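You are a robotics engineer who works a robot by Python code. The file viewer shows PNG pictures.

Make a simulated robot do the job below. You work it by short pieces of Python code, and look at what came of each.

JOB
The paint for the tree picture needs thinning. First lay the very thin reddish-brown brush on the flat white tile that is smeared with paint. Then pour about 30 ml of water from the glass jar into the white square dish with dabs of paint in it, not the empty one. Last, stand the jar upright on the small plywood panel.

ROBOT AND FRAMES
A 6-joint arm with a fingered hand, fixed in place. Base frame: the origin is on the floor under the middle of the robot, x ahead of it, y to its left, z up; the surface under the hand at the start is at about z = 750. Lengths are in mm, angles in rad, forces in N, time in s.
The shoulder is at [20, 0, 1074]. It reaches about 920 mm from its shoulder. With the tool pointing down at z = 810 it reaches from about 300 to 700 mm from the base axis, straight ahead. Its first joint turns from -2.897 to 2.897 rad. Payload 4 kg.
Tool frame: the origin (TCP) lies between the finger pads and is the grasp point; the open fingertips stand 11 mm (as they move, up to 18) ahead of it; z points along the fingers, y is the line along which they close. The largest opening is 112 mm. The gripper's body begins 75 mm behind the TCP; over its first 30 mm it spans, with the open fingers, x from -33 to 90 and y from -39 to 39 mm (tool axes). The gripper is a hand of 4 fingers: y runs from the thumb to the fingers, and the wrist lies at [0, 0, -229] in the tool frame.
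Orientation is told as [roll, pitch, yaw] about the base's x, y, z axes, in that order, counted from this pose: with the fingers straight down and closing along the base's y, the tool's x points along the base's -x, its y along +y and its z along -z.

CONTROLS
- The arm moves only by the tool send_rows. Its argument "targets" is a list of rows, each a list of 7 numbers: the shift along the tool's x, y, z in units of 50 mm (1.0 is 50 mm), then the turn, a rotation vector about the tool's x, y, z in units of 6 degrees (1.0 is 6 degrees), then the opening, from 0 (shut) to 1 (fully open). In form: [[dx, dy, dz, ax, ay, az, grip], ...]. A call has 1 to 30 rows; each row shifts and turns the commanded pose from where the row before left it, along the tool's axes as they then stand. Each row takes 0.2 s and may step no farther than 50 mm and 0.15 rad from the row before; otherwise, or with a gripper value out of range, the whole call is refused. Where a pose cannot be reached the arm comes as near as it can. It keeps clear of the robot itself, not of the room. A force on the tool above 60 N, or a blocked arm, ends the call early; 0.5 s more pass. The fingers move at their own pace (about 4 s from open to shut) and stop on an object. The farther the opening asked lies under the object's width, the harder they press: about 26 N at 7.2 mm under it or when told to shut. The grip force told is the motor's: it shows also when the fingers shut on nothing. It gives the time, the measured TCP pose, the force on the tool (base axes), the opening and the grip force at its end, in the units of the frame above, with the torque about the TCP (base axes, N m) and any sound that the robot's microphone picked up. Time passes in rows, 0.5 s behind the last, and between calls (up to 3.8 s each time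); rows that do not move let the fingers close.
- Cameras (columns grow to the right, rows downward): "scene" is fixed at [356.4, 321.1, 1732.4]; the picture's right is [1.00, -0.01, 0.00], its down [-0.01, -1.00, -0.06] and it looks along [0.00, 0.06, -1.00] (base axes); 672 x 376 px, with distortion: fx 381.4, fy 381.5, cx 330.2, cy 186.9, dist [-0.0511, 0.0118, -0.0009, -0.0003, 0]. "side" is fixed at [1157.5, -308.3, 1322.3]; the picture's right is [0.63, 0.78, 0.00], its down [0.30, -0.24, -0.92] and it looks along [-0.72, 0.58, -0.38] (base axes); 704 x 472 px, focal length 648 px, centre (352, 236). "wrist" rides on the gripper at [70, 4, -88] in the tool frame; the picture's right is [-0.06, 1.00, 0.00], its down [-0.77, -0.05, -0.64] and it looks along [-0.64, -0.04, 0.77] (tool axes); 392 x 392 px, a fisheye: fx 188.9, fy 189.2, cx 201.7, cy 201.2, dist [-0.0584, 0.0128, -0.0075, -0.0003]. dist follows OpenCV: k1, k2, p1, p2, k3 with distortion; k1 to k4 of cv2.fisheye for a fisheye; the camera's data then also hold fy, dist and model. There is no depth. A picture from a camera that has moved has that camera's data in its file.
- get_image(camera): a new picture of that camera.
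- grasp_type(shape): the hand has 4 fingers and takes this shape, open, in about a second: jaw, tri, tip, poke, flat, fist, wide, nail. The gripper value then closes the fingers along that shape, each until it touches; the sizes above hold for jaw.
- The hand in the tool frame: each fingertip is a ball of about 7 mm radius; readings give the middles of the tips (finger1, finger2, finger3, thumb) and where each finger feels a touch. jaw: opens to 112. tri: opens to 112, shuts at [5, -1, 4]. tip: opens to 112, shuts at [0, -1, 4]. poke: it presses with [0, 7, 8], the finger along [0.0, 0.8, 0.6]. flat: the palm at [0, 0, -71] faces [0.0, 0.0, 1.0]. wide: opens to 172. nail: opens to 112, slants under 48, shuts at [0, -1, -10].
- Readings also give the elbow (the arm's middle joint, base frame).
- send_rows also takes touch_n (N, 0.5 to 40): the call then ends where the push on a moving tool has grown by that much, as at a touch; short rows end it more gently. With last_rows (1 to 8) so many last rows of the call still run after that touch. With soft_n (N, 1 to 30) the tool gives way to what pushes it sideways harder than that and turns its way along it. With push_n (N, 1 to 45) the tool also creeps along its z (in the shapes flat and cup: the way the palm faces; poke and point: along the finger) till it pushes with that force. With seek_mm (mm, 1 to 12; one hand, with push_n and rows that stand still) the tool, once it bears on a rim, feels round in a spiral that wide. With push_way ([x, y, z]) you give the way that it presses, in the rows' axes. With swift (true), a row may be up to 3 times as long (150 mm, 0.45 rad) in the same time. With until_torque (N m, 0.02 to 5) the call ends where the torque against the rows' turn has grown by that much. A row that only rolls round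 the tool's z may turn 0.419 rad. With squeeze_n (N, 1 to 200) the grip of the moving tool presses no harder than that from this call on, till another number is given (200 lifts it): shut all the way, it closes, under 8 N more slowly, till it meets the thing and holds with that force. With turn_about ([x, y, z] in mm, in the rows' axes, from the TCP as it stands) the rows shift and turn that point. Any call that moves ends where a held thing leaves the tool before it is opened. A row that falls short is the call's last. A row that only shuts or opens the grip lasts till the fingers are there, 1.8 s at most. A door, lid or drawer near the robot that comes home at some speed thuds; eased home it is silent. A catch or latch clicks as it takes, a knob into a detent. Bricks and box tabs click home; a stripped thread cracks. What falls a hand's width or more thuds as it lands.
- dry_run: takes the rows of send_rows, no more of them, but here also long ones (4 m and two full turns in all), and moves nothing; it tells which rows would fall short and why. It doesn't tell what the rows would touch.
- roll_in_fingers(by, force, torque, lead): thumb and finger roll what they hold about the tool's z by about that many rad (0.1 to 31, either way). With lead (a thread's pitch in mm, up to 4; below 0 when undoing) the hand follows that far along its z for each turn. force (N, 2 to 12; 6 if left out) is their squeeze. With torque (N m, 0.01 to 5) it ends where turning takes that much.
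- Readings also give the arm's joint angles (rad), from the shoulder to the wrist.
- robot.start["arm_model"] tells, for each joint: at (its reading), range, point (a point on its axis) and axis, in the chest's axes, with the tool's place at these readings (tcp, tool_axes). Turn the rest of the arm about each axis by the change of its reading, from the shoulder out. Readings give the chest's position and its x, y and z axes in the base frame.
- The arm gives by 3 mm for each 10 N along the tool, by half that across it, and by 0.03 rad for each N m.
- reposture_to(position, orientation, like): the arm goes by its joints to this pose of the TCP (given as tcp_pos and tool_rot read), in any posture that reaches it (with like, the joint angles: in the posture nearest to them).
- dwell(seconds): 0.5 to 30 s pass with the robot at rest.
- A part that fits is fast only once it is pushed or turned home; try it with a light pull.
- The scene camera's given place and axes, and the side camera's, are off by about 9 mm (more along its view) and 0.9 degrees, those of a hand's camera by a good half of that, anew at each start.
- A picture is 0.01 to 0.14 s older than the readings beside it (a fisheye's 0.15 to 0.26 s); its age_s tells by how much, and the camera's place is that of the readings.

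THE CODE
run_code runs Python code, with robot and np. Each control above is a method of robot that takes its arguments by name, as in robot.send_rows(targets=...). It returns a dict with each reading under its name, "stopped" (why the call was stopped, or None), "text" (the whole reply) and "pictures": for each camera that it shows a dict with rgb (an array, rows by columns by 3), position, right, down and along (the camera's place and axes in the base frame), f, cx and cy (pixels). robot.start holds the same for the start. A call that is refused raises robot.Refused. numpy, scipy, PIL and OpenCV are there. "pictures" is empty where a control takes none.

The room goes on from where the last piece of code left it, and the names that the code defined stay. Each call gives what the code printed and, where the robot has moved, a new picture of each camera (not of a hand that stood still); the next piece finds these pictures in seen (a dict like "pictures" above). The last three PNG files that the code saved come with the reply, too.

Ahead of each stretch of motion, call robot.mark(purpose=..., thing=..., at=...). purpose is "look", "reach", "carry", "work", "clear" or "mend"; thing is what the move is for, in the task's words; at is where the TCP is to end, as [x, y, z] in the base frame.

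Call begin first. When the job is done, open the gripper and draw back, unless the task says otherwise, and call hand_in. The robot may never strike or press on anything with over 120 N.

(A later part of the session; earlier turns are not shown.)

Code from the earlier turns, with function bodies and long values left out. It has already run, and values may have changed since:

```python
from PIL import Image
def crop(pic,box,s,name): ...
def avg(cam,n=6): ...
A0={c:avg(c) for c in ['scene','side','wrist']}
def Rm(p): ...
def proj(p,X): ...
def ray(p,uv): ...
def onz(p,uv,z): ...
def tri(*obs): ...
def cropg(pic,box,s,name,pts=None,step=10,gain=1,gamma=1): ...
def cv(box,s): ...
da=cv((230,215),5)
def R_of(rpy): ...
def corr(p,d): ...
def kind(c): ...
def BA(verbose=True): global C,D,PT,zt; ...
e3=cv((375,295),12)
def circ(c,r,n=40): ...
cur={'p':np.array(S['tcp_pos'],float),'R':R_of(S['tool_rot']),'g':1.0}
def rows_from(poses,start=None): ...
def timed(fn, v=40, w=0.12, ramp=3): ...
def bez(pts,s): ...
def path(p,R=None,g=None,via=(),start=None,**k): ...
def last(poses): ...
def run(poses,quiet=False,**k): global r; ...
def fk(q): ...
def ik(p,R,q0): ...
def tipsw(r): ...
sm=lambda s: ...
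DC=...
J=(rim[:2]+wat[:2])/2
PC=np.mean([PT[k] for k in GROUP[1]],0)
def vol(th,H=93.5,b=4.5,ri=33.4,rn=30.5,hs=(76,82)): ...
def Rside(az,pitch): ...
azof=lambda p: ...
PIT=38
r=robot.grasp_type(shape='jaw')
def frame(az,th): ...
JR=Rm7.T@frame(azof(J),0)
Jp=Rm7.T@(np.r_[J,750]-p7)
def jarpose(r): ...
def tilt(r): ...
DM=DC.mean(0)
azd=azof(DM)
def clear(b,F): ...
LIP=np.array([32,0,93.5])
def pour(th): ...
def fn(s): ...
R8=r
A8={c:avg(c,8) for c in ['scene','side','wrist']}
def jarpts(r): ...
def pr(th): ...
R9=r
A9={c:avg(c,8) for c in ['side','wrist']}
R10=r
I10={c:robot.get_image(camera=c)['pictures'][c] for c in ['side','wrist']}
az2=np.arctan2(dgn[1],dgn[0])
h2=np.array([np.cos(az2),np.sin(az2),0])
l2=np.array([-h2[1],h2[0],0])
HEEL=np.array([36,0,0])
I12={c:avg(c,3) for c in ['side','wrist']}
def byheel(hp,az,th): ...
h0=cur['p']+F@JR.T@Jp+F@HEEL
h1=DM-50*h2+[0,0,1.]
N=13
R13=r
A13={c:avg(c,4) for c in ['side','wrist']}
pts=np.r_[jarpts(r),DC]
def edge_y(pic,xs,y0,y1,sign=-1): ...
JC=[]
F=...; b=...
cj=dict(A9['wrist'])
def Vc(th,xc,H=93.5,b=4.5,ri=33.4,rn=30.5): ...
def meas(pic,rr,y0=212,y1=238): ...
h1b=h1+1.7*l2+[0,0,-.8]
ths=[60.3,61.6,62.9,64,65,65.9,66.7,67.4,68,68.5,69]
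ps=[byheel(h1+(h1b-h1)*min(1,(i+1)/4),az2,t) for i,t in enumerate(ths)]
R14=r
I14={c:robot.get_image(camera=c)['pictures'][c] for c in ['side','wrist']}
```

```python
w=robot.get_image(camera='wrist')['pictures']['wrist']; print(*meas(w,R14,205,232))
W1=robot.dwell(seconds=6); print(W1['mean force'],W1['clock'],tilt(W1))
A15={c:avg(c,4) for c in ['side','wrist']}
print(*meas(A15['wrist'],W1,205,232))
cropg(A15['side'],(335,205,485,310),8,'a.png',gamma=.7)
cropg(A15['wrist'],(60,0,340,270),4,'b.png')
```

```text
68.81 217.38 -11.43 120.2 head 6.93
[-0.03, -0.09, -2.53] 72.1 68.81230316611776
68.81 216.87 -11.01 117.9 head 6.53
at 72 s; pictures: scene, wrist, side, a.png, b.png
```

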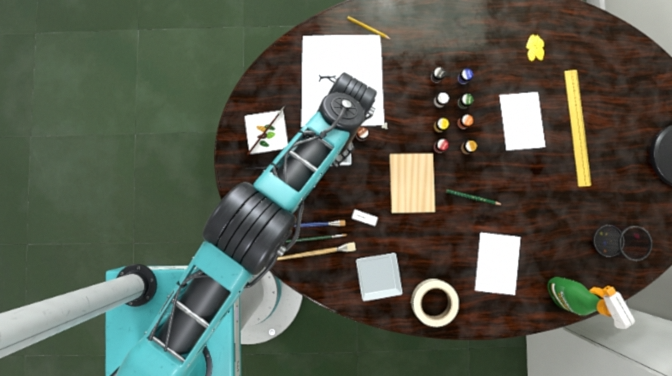

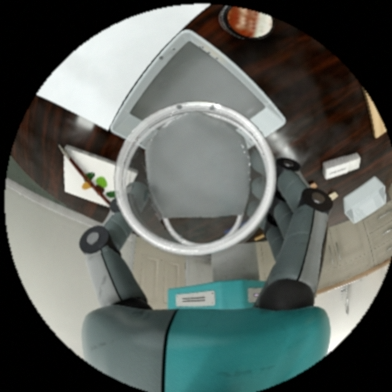

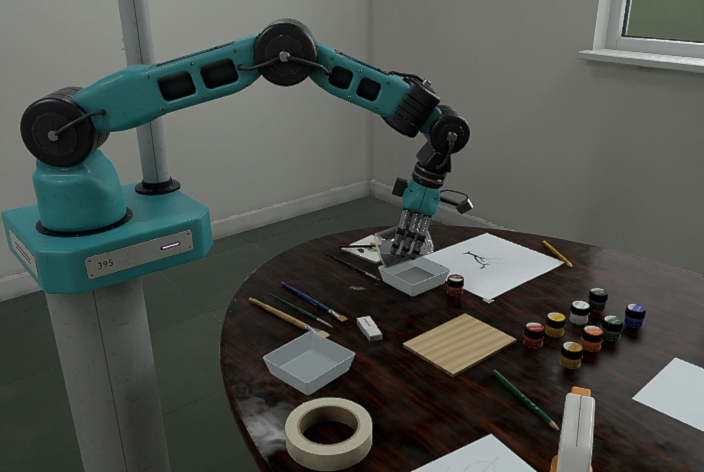

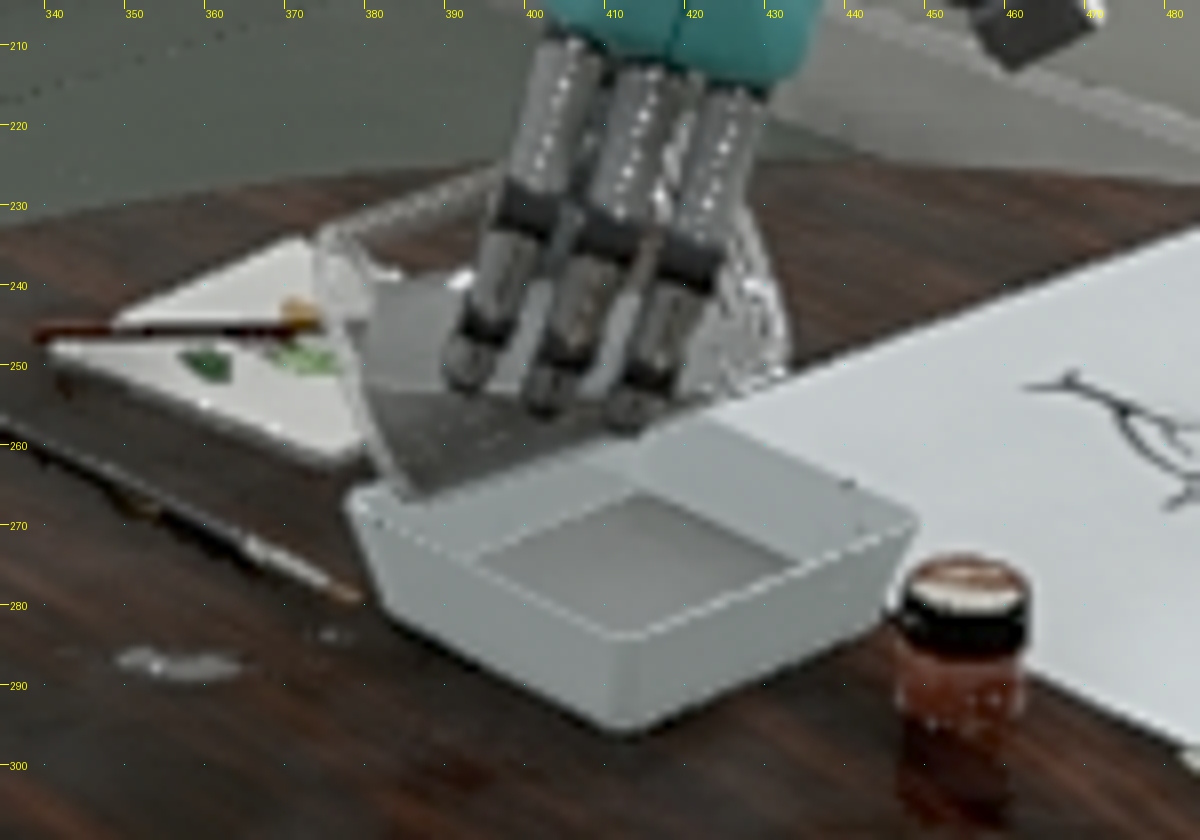

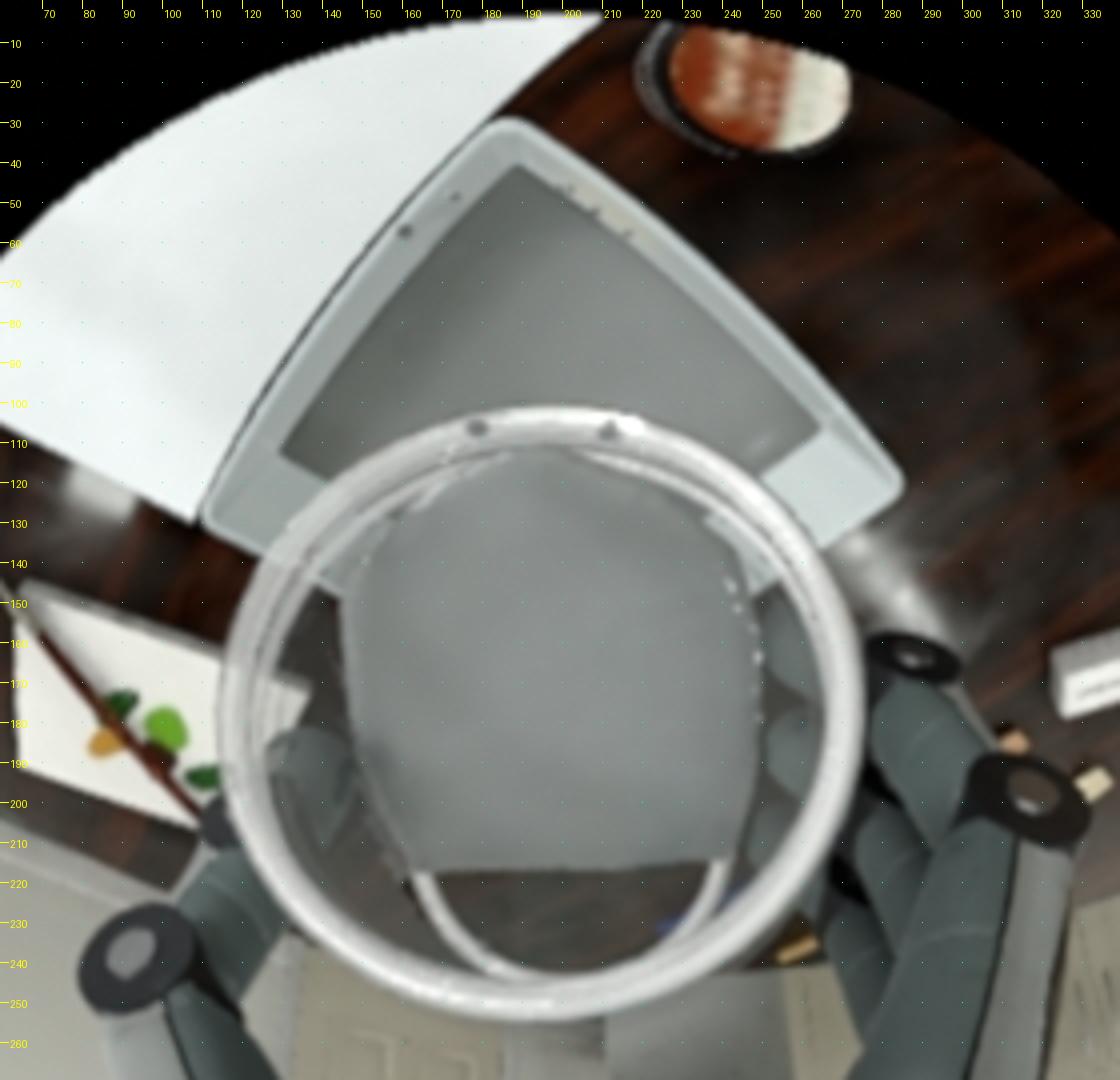

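```python
g1=cv((60,0),4); g2=cv((335,205),8); g3=cv((80,0),4); g4=cv((320,195),8)
c15=corr(A15['wrist'],D[2]); c9=corr(A9['wrist'],D[2]); c13=corr(A13['wrist'],D[2])
X=tri((c15,g1(277,452)),(C['side'],g2(641,491))); print('water corner',X)
print('rim corner',tri((c15,g1(197,519)),(C['side'],da(928,191))))
zc=X[0][2]
cs=[onz(c15,g1(*u),zc) for u in [(277,452),(515,161),(822,427)]]; print(cs,np.linalg.norm(cs[0]-cs[1]),np.linalg.norm(cs[2]-cs[1]))
print('floor corner',tri((c9,g3(184,242)),(c13,g1(311,440)),(C['side'],g4(757,590))))
print('black dab',tri((c9,g3(368,182)),(c13,g1(456,381)),(C['side'],g4(797,660))))
cropg(A9['side'],(372,245,455,302),15,'a.png',gamma=1.6,gain=1.4)
cropg(A15['side'],(372,245,455,302),15,'b.png',gamma=1.6,gain=1.4)
```

```text
water corner (array([320.77, 533.2 , 754.62]), [array([-0.2,  1. ]), array([0.4, 0.3])])
rim corner (array([312.73, 541.47, 778.6 ]), [array([-0.2,  1.2]), array([0.4, 0.3])])
[array([321.8 , 533.59, 754.62]), array([405.43, 533.2 , 754.62]), array([405.12, 446.23, 754.62])] 83.62878476697772 86.97431917601892
floor corner (array([322.34, 530.54, 750.78]), [array([ 0.5, -0.5]), array([-0.5,  1.5]), array([0.4, 0.2])])
black dab (array([356.41, 511.37, 750.65]), [array([0.1, 0.9]), array([-0.2,  0.3]), array([0.5, 0.1])])
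at 72 s; pictures: a.png, b.png
```

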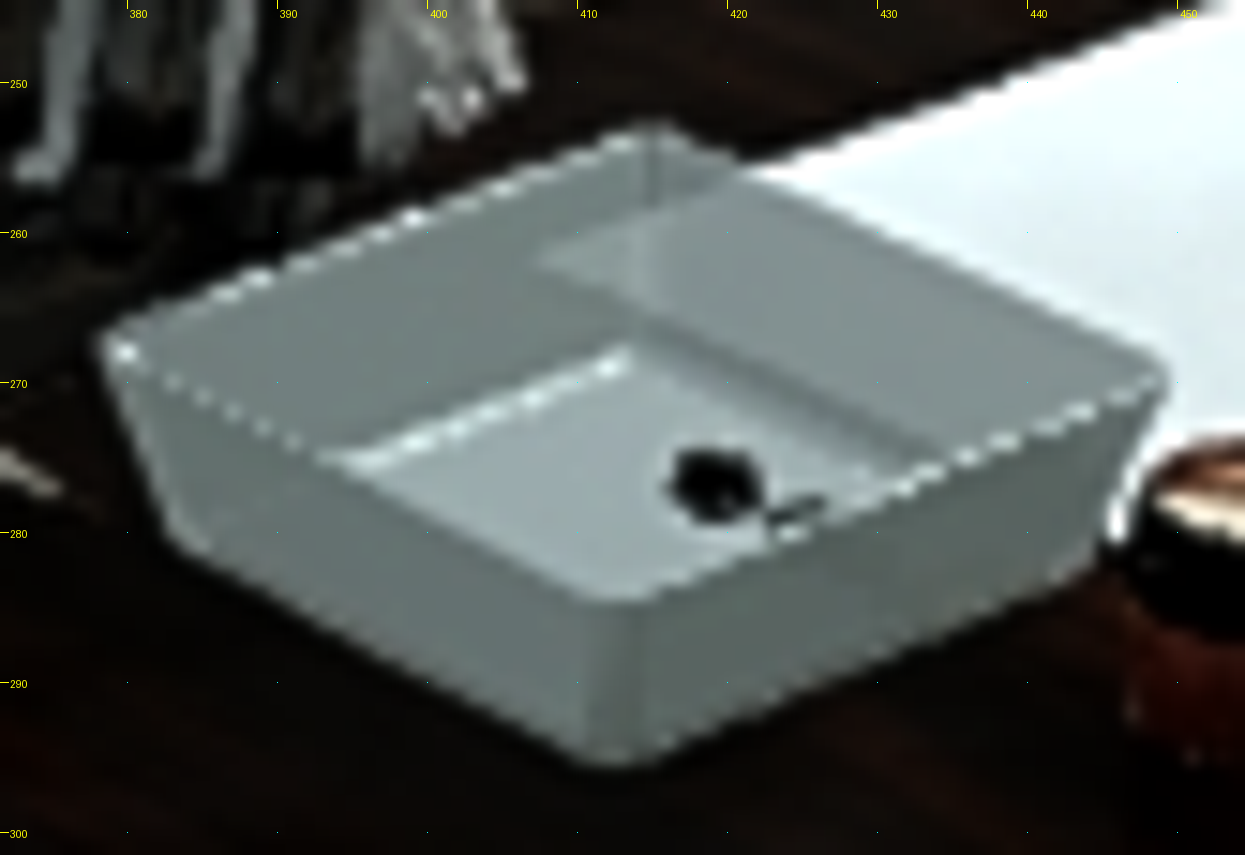

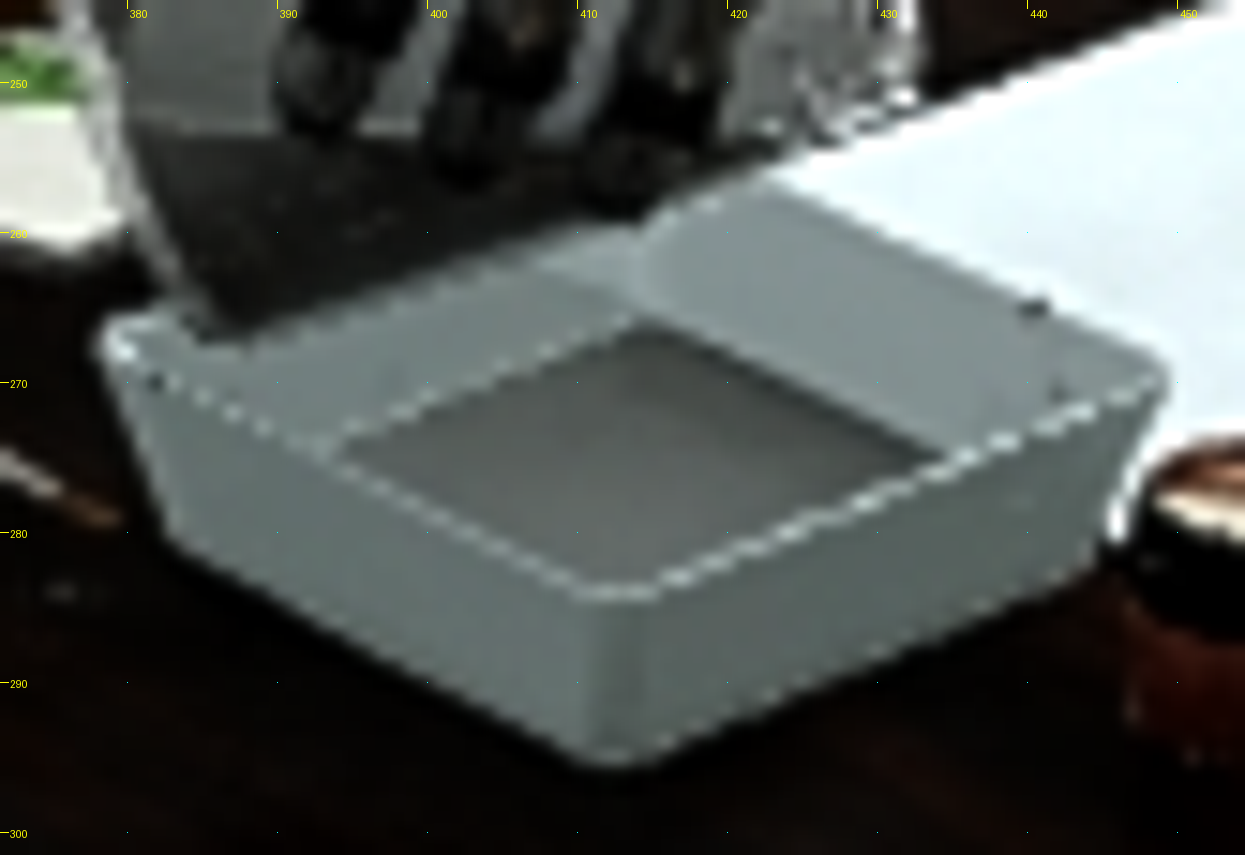

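```python
run([byheel(h1b,az2,t) for t in [69.3,69.6]],quiet=True)
W2=robot.dwell(seconds=5); print(W2['mean force'],W2['clock'],tilt(W2),W2['tool_rot'])
A16={c:avg(c,4) for c in ['side','wrist']}
print(*meas(A16['wrist'],W2,205,232))
cropg(A16['side'],(335,225,485,310),8,'a.png',gamma=.8)
cropg(A16['wrist'],(60,0,340,270),4,'b.png')
```

```text
[0.06, 0.05, -2.36] 78.2 69.61465725436834 [0.005, -0.301, -2.362]
69.61 216.37 -10.59 119.3 head 7.51
at 78 s; pictures: scene, wrist, side, a.png, b.png
```

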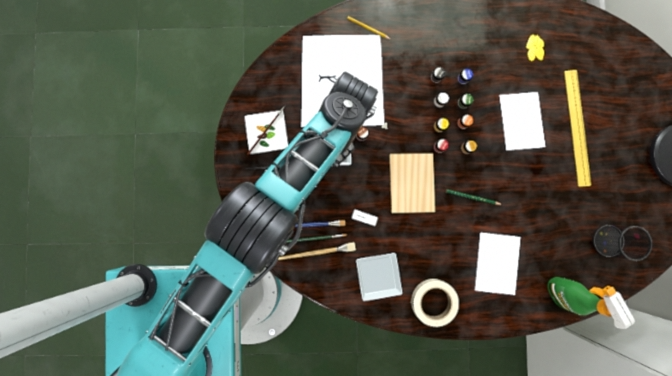

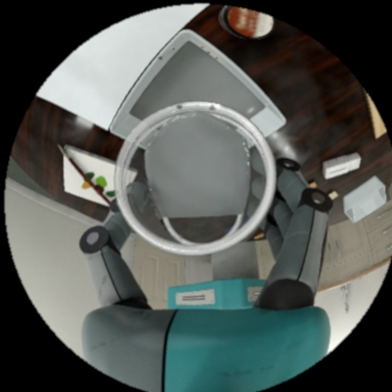

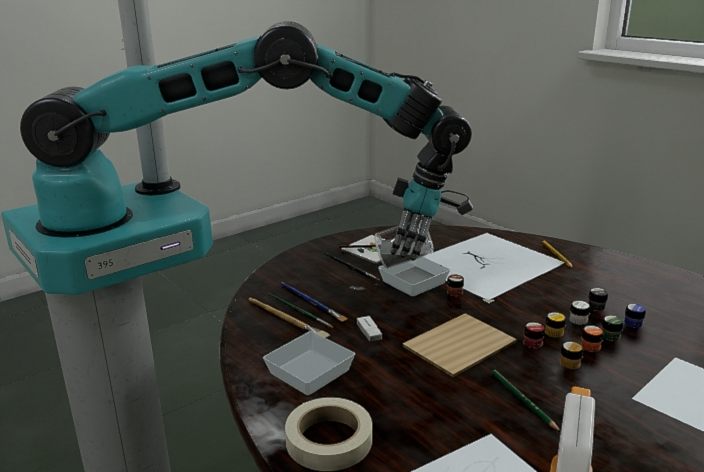

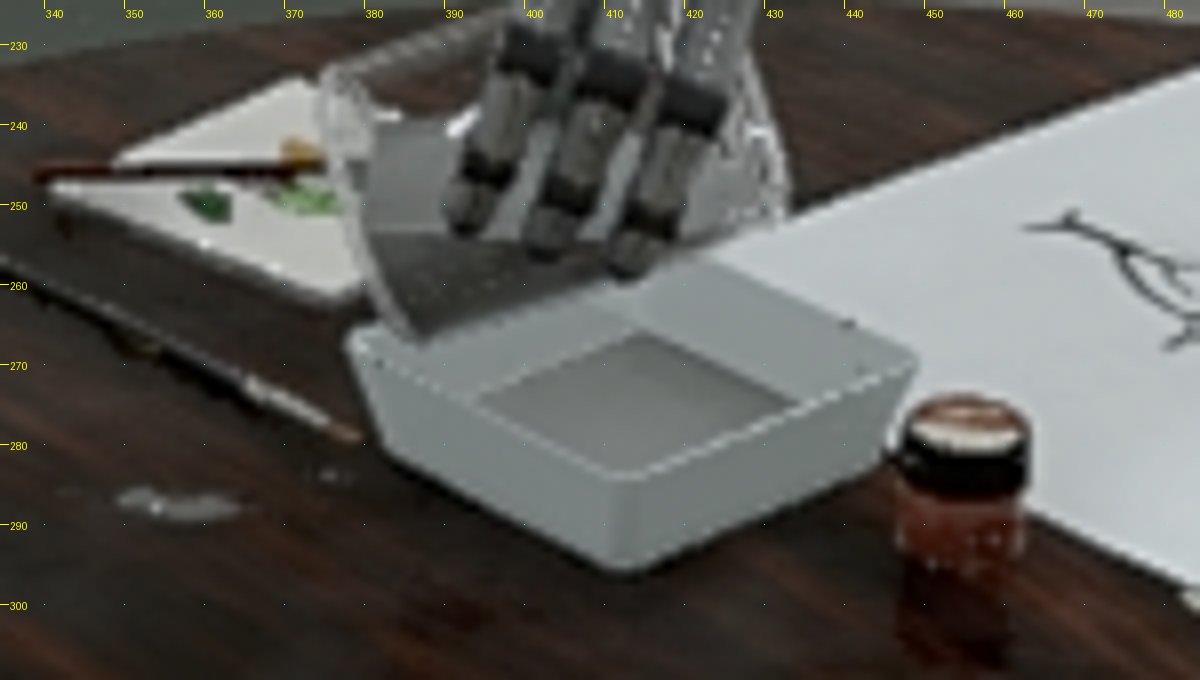

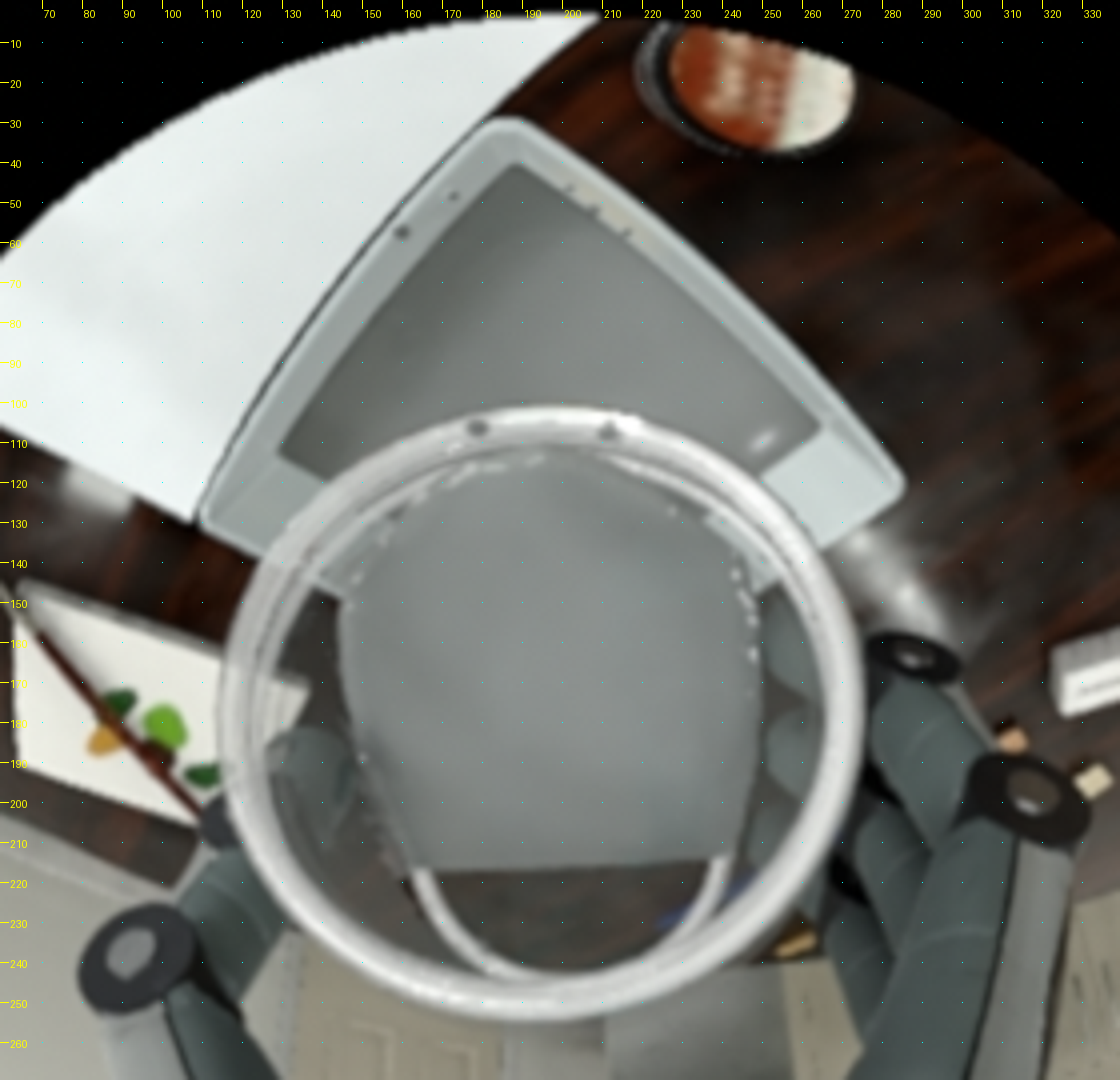

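```python
azp=azof(PC); Fp=frame(azp,0); pf=np.r_[PC[:2],755.3]-Fp@JR.T@Jp
p0=cur['p'].copy(); pe=pf+[0,0,12]; da0=az2-azof(p0)
def fn(s):
    p=bez([p0,p0+[0,0,32],p0+[10,0,34],pe+[-10,4,62],pe],s)
    th=69.6*(1-np.sin(min(s/.62,1)*np.pi/2))
    return p,Rside(azof(p)+da0*(1-sm(s/.24)),PIT+th),0.
ps=timed(fn,v=22,w=.085,ramp=3)
q=W2['joint angles']; cl=[]
for a,B,g in ps:
    q,e=ik(a,B,q); cl.append(clear(a+B@Jp,B@JR)); print(a,q,round(e,2),round(cl[-1],1))
dr=robot.dry_run(targets=rows_from(ps[:30]))['text']; print(len(ps),dr)
if min(cl)>3.5 and len(ps)<=30 and 'every row' in dr:
    robot.mark(purpose='carry',thing='glass jar',at=[float(x) for x in pf])
    run(ps); R17=r; print(tilt(r),jarpose(r)[0])
    A17={c:avg(c,6) for c in ['scene','side','wrist']}
    b,F=jarpose(r); pts=np.r_[jarpts(r),circ(b+[0,0,41.1],33.4)]
    cropg(A17['side'],(420,260,510,370),11,'a.png',gamma=.7,pts=proj(C['side'],pts))
    cropg(A17['scene'],(230,70,450,230),6,'b.png',gamma=.8)
```

```text
[350.45 476.86 833.49] [-0.93  1.17  0.    0.99 -0.14  1.26  1.84] 0.0 4.8
[350.48 476.86 835.12] [-0.94  1.14  0.    1.06 -0.1   1.19  1.81] 0.01 5.7
[350.58 476.84 837.45] [-0.95  1.09  0.    1.15 -0.06  1.09  1.77] 0.01 7.2
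[350.9  476.77 840.32] [-0.96  1.04  0.    1.26 -0.03  0.95  1.73] 0.01 9.4
[351.46 476.62 842.97] [-0.96  0.99  0.    1.36 -0.    0.82  1.69] 0.01 11.8
[352.33 476.36 845.44] [-0.97  0.95  0.    1.45  0.01  0.7   1.66] 0.01 14.3
[353.58 475.97 847.77] [-0.97  0.91  0.    1.53  0.01  0.57  1.63] 0.01 16.8
[355.33 475.39 850.01] [-0.96  0.88  0.    1.61  0.01  0.44  1.61] 0.01 19.1
[357.72 474.56 852.18] [-0.96  0.86  0.    1.69  0.    0.31  1.58] 0.01 21.4
[360.93 473.42 854.28] [-0.95  0.84  0.    1.76  0.    0.18  1.57] 0.01 23.6
[365.1  471.89 856.28] [-0.94  0.82  0.    1.83  0.    0.05  1.57] 0.01 25.5
[370.49 469.88 858.16] [-0.93  0.82  0.    1.89  0.   -0.09  1.57] 0.01 27.1
[377.45 467.23 859.93] [-0.92  0.82  0.    1.94  0.   -0.22  1.57] 0.01 24.4
[386.59 463.7  861.56] [-0.9   0.82  0.    1.98  0.   -0.35  1.57] 0.01 24.3
[399.01 458.84 862.98] [-0.88  0.84  0.    2.01  0.   -0.48  1.57] 0.01 27.5
[416.74 451.78 863.98] [-0.85  0.86  0.    2.03  0.   -0.59  1.57] 0.0 31.5
[436.38 443.88 864.09] [-0.82  0.88  0.    2.02  0.   -0.65  1.57] 0.0 33.1
[455.98 435.93 863.3 ] [-0.79  0.89  0.    2.    0.   -0.66  1.57] 0.0 33.1
[475.51 427.95 861.62] [-0.76  0.91  0.    1.97  0.   -0.64  1.57] 0.0 41.3
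[494.93 419.96 858.94] [-0.72  0.92  0.    1.93  0.   -0.62  1.57] 0.0 55.7
[514.15 412.02 855.02] [-0.7   0.94  0.    1.89  0.   -0.6   1.57] 0.0 72.8
[532.97 404.22 849.34] [-0.67  0.97  0.    1.85  0.   -0.58  1.57] 0.0 90.8
[550.83 396.8  840.81] [-0.64  1.    0.    1.81  0.   -0.57  1.57] 0.0 108.6
[562.36 391.99 831.12] [-0.63  1.03  0.    1.77  0.   -0.56  1.57] 0.0 120.6
[567.64 389.81 822.28] [-0.62  1.05  0.    1.75  0.   -0.57  1.57] 0.0 126.3
[568.99 389.26 817.2 ] [-0.62  1.06  0.    1.74  0.   -0.57  1.57] 0.0 127.8
26 every row is in reach
fingertips at the last pose, as now bent (base frame): [[602.0, 366.0, 831.0], [594.0, 358.0, 816.0], [584.0, 352.0, 801.0], [547.0, 423.0, 817.0]]
clock: 83.7
tcp_pos: [569.6, 386.1, 816.2]
tool_rot: [0.001, 0.913, -2.525]
contact_force: [-0.2, 0.6, -3.3]
wrist_torque: [0.03, -0.02, 0.0]
finger_gap: 62.5
grip_force: 26.3
shape: jaw
fingertips: [[18.7, 35.9, 4.4], [0.0, 37.9, 4.9], [-18.7, 37.7, 4.5], [0.2, -42.3, 3.3]]
touch: [[18.6, 31.7, 4.4], [-1.3, 34.7, 3.7], [-18.1, 32.9, 4.7], [-0.3, -37.2, 0.6]]
joint angles: [-0.613, 1.063, 0.0, 1.749, -0.003, -0.581, 1.566]
elbow: [313.3, 208.3, 1231.2]
joints allow a turn about the tool's z of: [1.396, -4.538]
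chest position: [0.6, -0.0, 1073.5]
chest axes: [[1.0, 0.0, 0.0], [0.0, 1.0, 0.0], [0.0, 0.0, 1.0]]
cmd [568.99 389.26 817.2 ] err [ 0.61 -3.16 -1.  ] [ 0.15 -0.27 -0.08]
0.057295779512633614 [569.74 387.78 766.3 ]
at 84 s; pictures: scene, wrist, side, a.png, b.png
```

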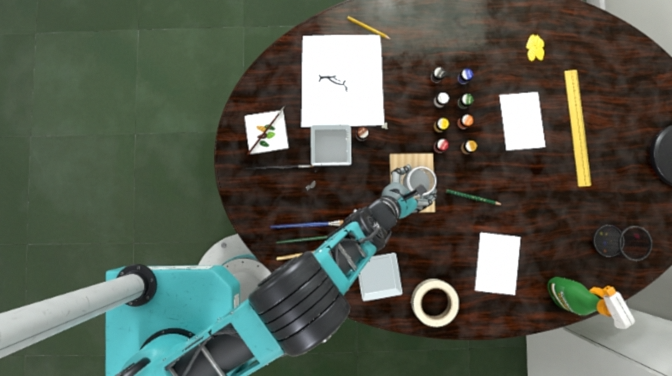

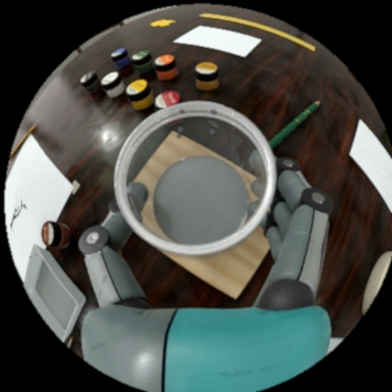

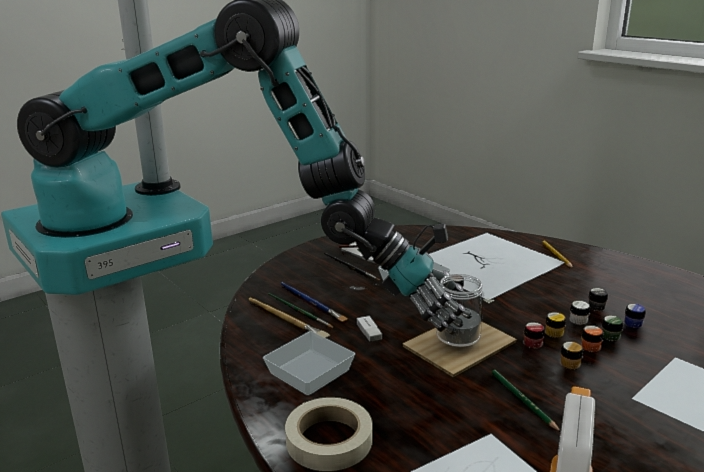

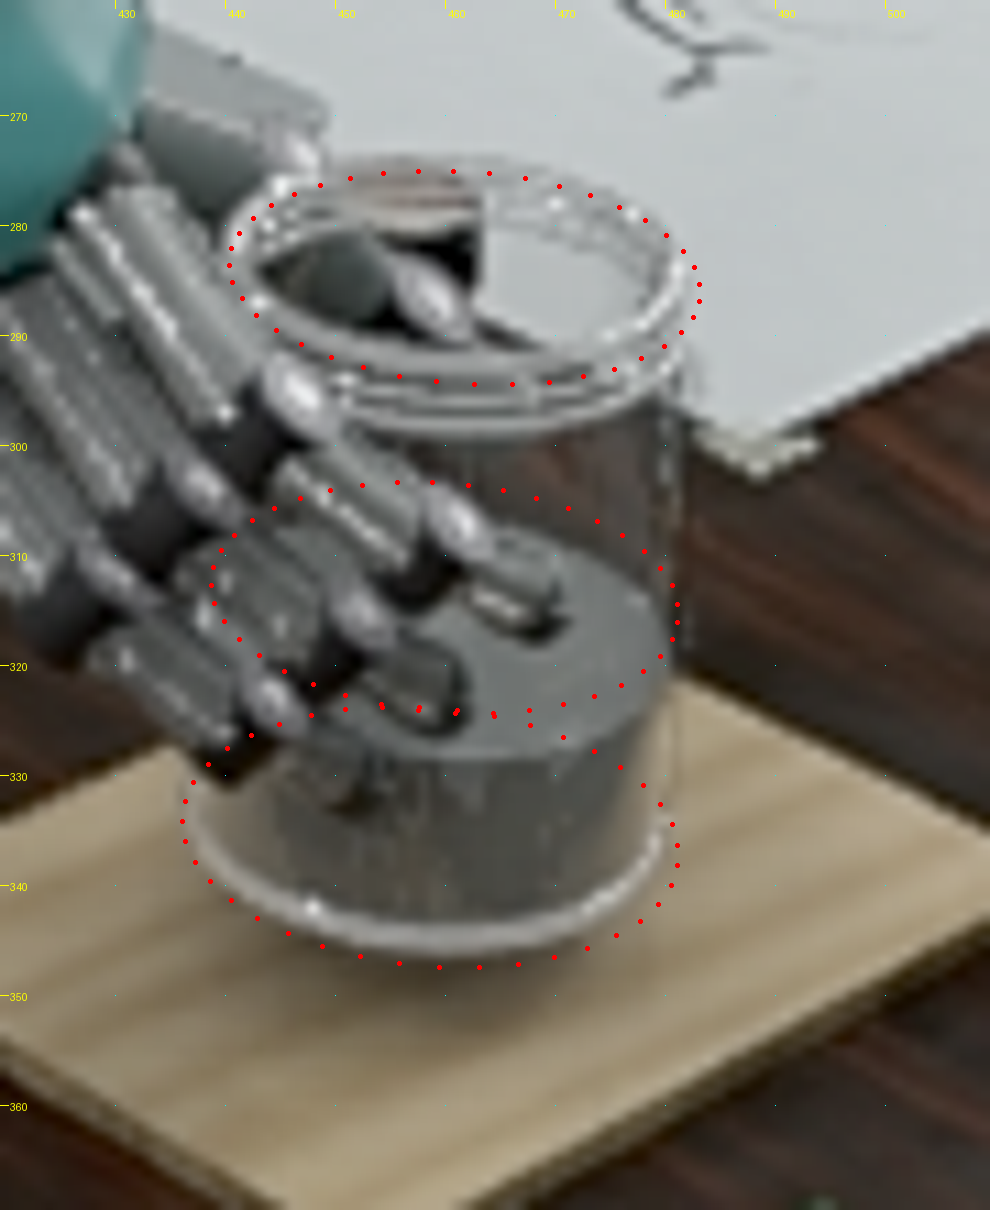

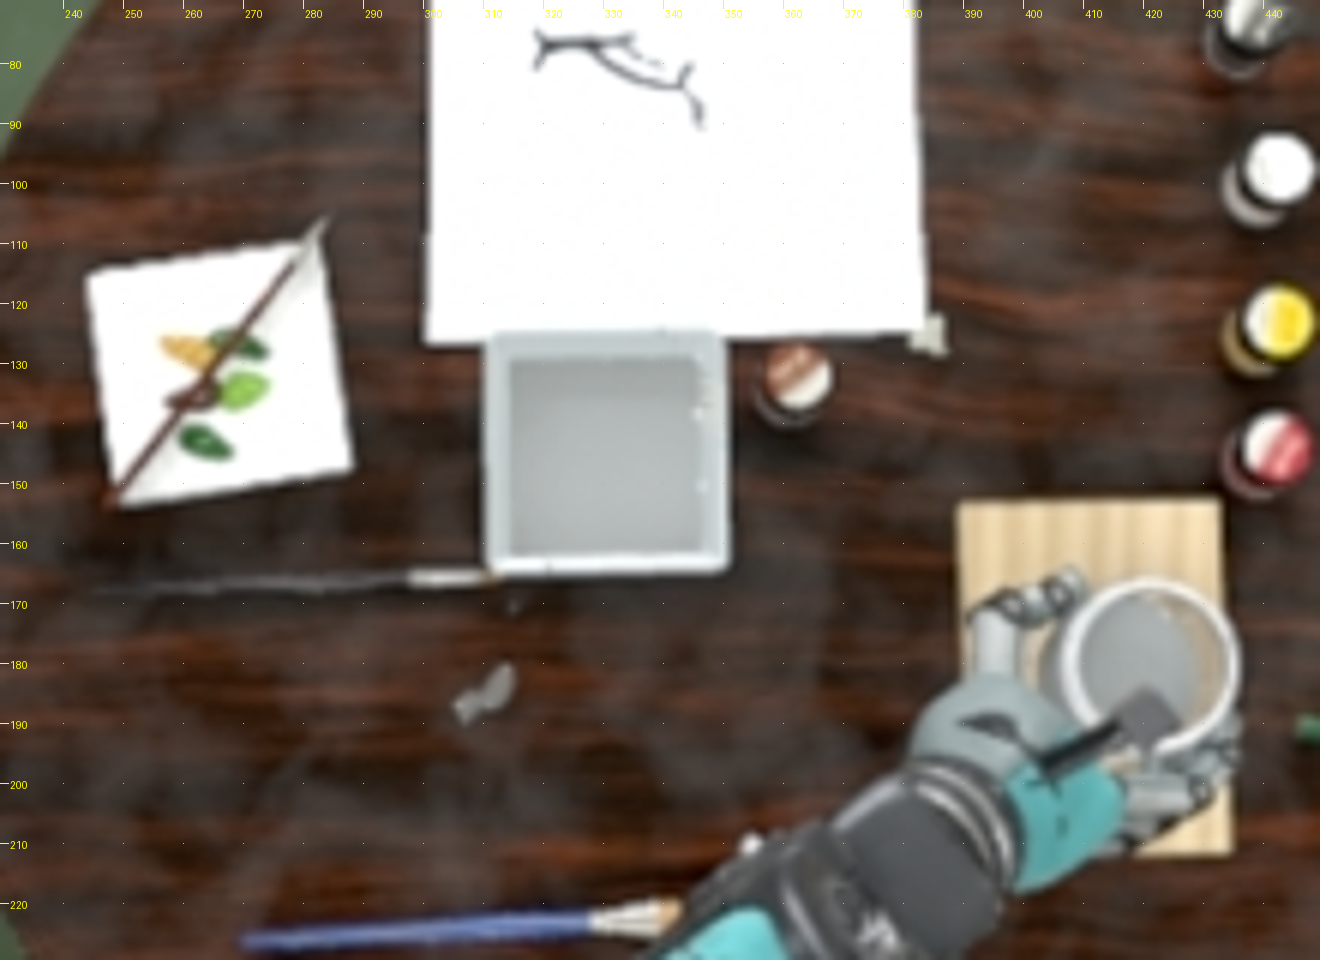

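```python
p0=cur['p'].copy(); Rn=cur['R'].copy()
run([(p0+[0,min(2,d/3),-d],Rn,0.) for d in [3,6.5,9,11,12.5,14,15.5]],touch_n=3)
print(jarpose(r)[0],tilt(r))
W3=robot.dwell(seconds=.6); print(W3['mean force'])
```

```text
STOPPED stopped in row 7: the force on the tool changed by as much as was asked; the commanded pose now lies on the row's line, as far along as the tool got
clock: 85.8
tcp_pos: [570.5, 388.5, 805.7]
tool_rot: [0.001, 0.913, -2.523]
contact_force: [0.8, 0.6, -0.6]
wrist_torque: [-0.04, 0.01, -0.01]
finger_gap: 62.5
grip_force: 25.9
shape: jaw
fingertips: [[18.7, 35.9, 4.4], [0.0, 37.9, 4.9], [-18.7, 37.7, 4.5], [-0.3, -40.9, 3.5]]
touch: [[19.1, 32.4, 4.2], [-0.2, 34.2, 3.8], [-18.8, 33.1, 3.9], [0.7, -36.8, 0.3]]
joint angles: [-0.616, 1.091, 0.0, 1.73, 0.002, -0.592, 1.571]
elbow: [316.9, 210.2, 1221.5]
joints allow a turn about the tool's z of: [1.396, -4.538]
chest position: [0.6, -0.0, 1073.5]
chest axes: [[1.0, 0.0, 0.0], [0.0, 1.0, 0.0], [0.0, 0.0, 1.0]]
stopped in row 7: the force on the tool changed by as much as was asked; the commanded pose now lies on the row's line, as far along as the tool got
cmd [570.5 388.5 805.7] err [0. 0. 0.] [0. 0. 0.]
[570.63 390.18 755.8 ] 0.05729577949991139
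[0.42, 0.44, -0.38]
at 86 s; pictures: scene, wrist, side
```

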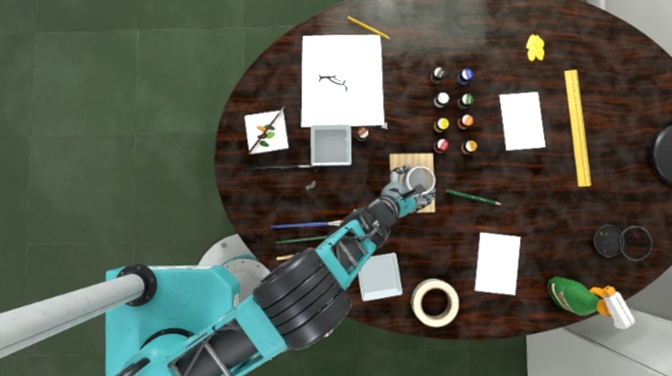

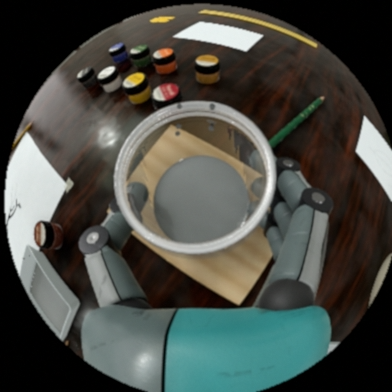

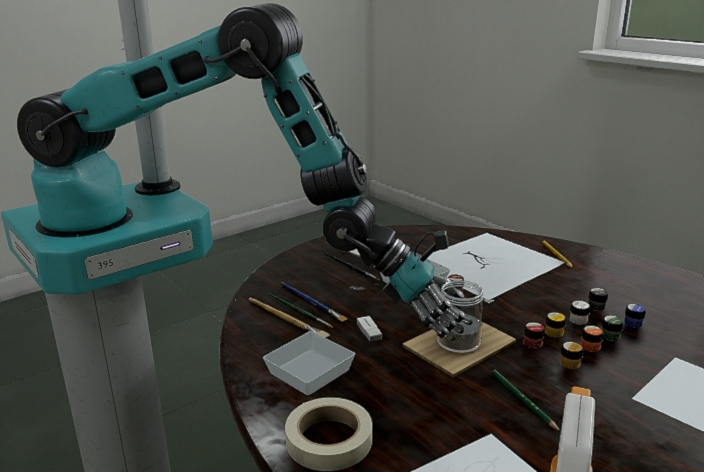

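```python
p0=cur['p'].copy(); Rn=cur['R'].copy(); pe=p0-Rn[:,2]*135+[0,0,55]
robot.mark(purpose='clear',thing='glass jar',at=[float(x) for x in pe])
st={'p':p0,'R':Rn,'g':1.}
run([(p0,Rn,1.)]+path(pe,Rn,1.,via=[p0-Rn[:,2]*90],start=st,v=30,ramp=3))
A18={c:avg(c,6) for c in ['scene','side']}
cropg(A18['side'],(420,265,510,370),11,'a.png',gamma=.7)
d=np.abs(A18['scene']['rgb'].astype(int)-A0['scene']['rgb'].astype(int)).clip(0,85)*3
Image.fromarray(d.astype(np.uint8)).resize((1344,752)).save('b.png')
```

```text
clock: 90.3
tcp_pos: [481.5, 328.6, 943.0]
tool_rot: [-0.001, 0.913, -2.525]
contact_force: [-0.4, 0.5, 1.3]
wrist_torque: [-0.04, 0.0, 0.01]
finger_gap: 111.7
grip_force: 0.0
shape: jaw
fingertips: [[19.0, 63.6, 3.8], [-0.5, 62.7, 4.5], [-19.3, 63.0, 5.5], [-0.7, -64.5, 3.0]]
joint angles: [-0.618, 0.648, 0.0, 2.208, 0.003, -0.628, 1.574]
elbow: [235.8, 150.9, 1361.1]
joints allow a turn about the tool's z of: [1.396, -4.538]
chest position: [0.6, -0.0, 1073.5]
chest axes: [[1.0, 0.0, 0.0], [0.0, 1.0, 0.0], [0.0, 0.0, 1.0]]
cmd [483.39 326.66 943.24] err [-1.89  1.94 -0.24] [ 0.06  0.04 -0.02]
at 90 s; pictures: scene, wrist, side, a.png, b.png
```

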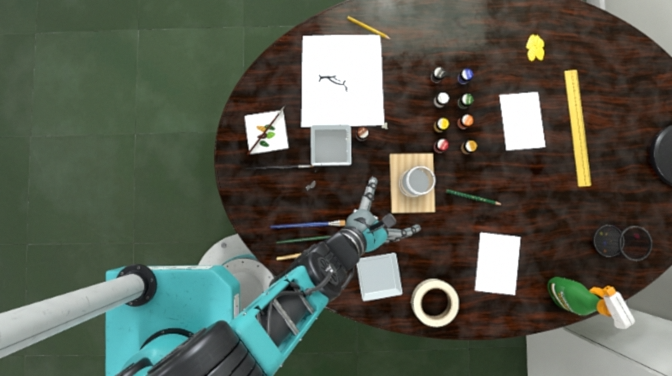

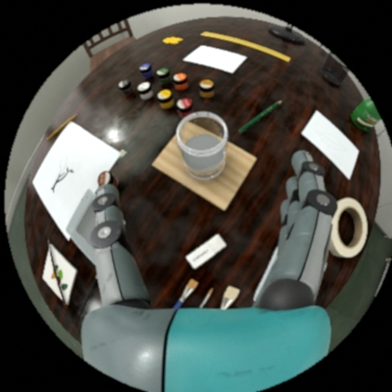

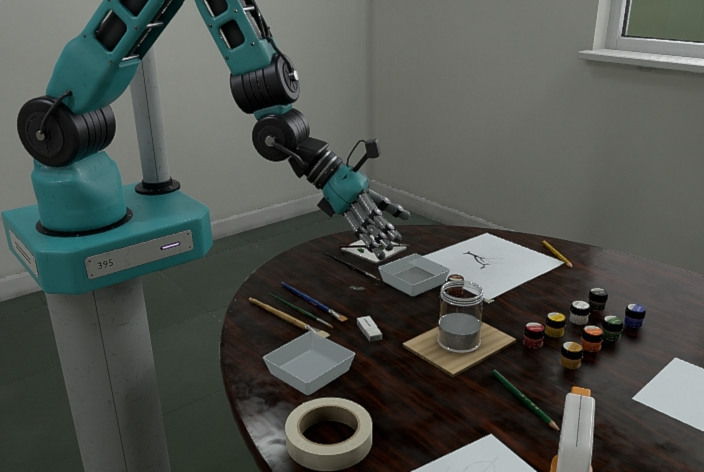

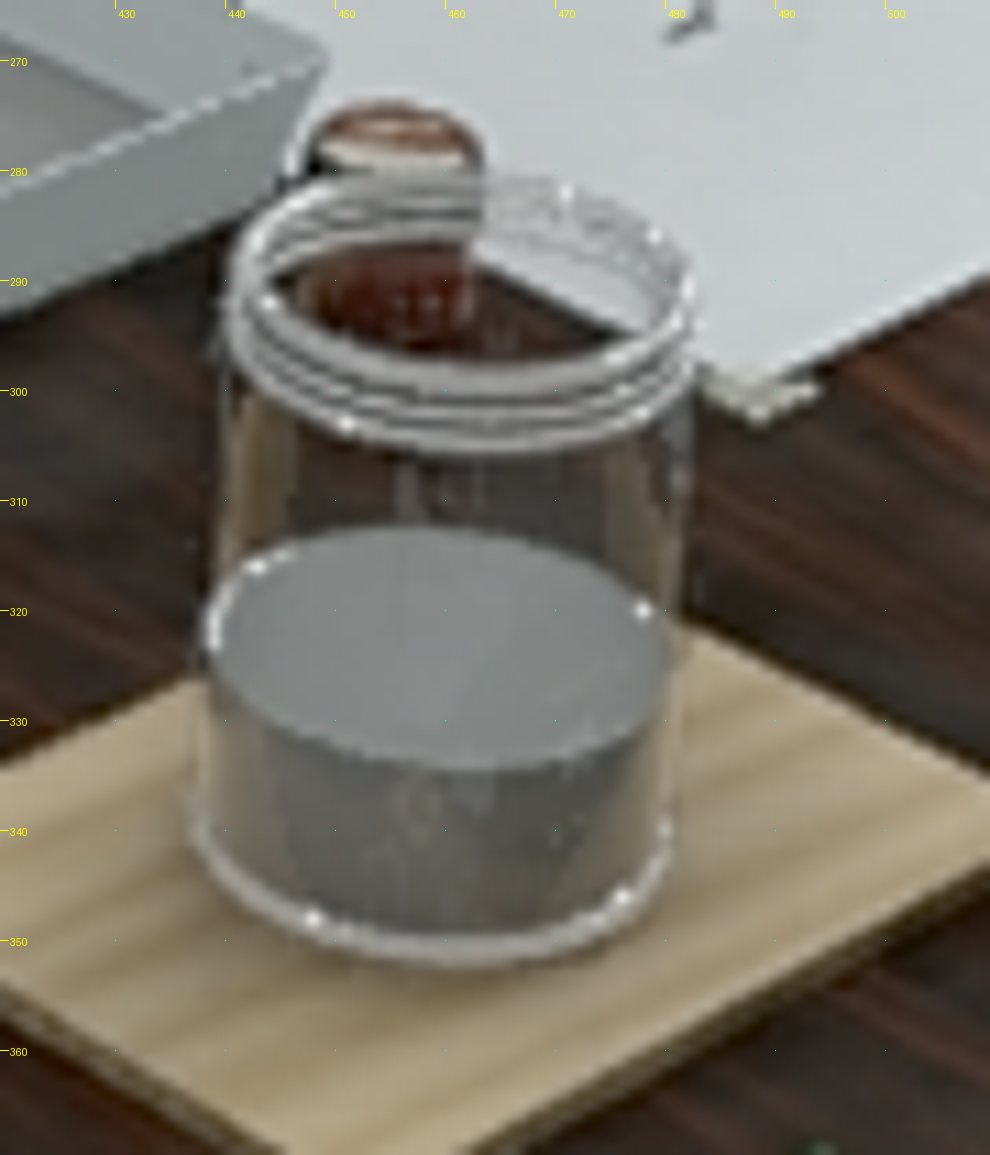

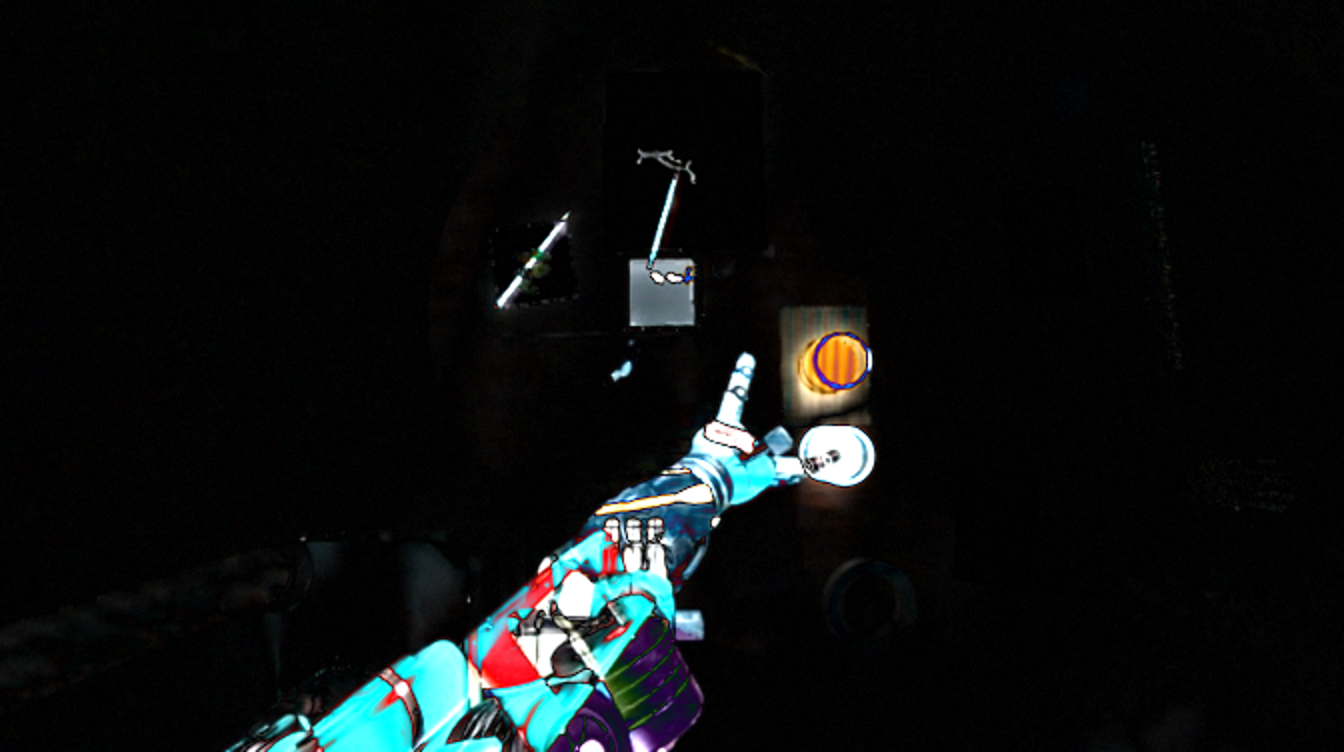

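```python
k=cv((420,265),11)
def zat(uv,xy,off):
    c=C['side'];d=ray(c,uv);L=np.linalg.norm(np.array(xy)-c['position'][:2])-off; return c['position'][2]+d[2]*L/np.linalg.norm(d[:2])
J2=(570.6,391)
b0=zat(e3(428,1066),J,36);w0_=(zat(e3(428,779),J,33.3)+zat(e3(428,478),J,-33.3))/2
b1=zat(k(441,966),J2,36);w1_=(zat(k(441,770),J2,33.3)+zat(k(441,527),J2,-33.3))/2
dh=(w0_-b0)-(w1_-b1);print(w0_-b0,w1_-b1,dh,dh*np.pi*33.3**2/1000)
```

```text
40.69838665684176 31.59374699607372 9.104639660768044 31.71765726308502
at 90 s; pictures: none, as the robot has not moved
```

Request:
hand_in()

```text
Handed in.
```

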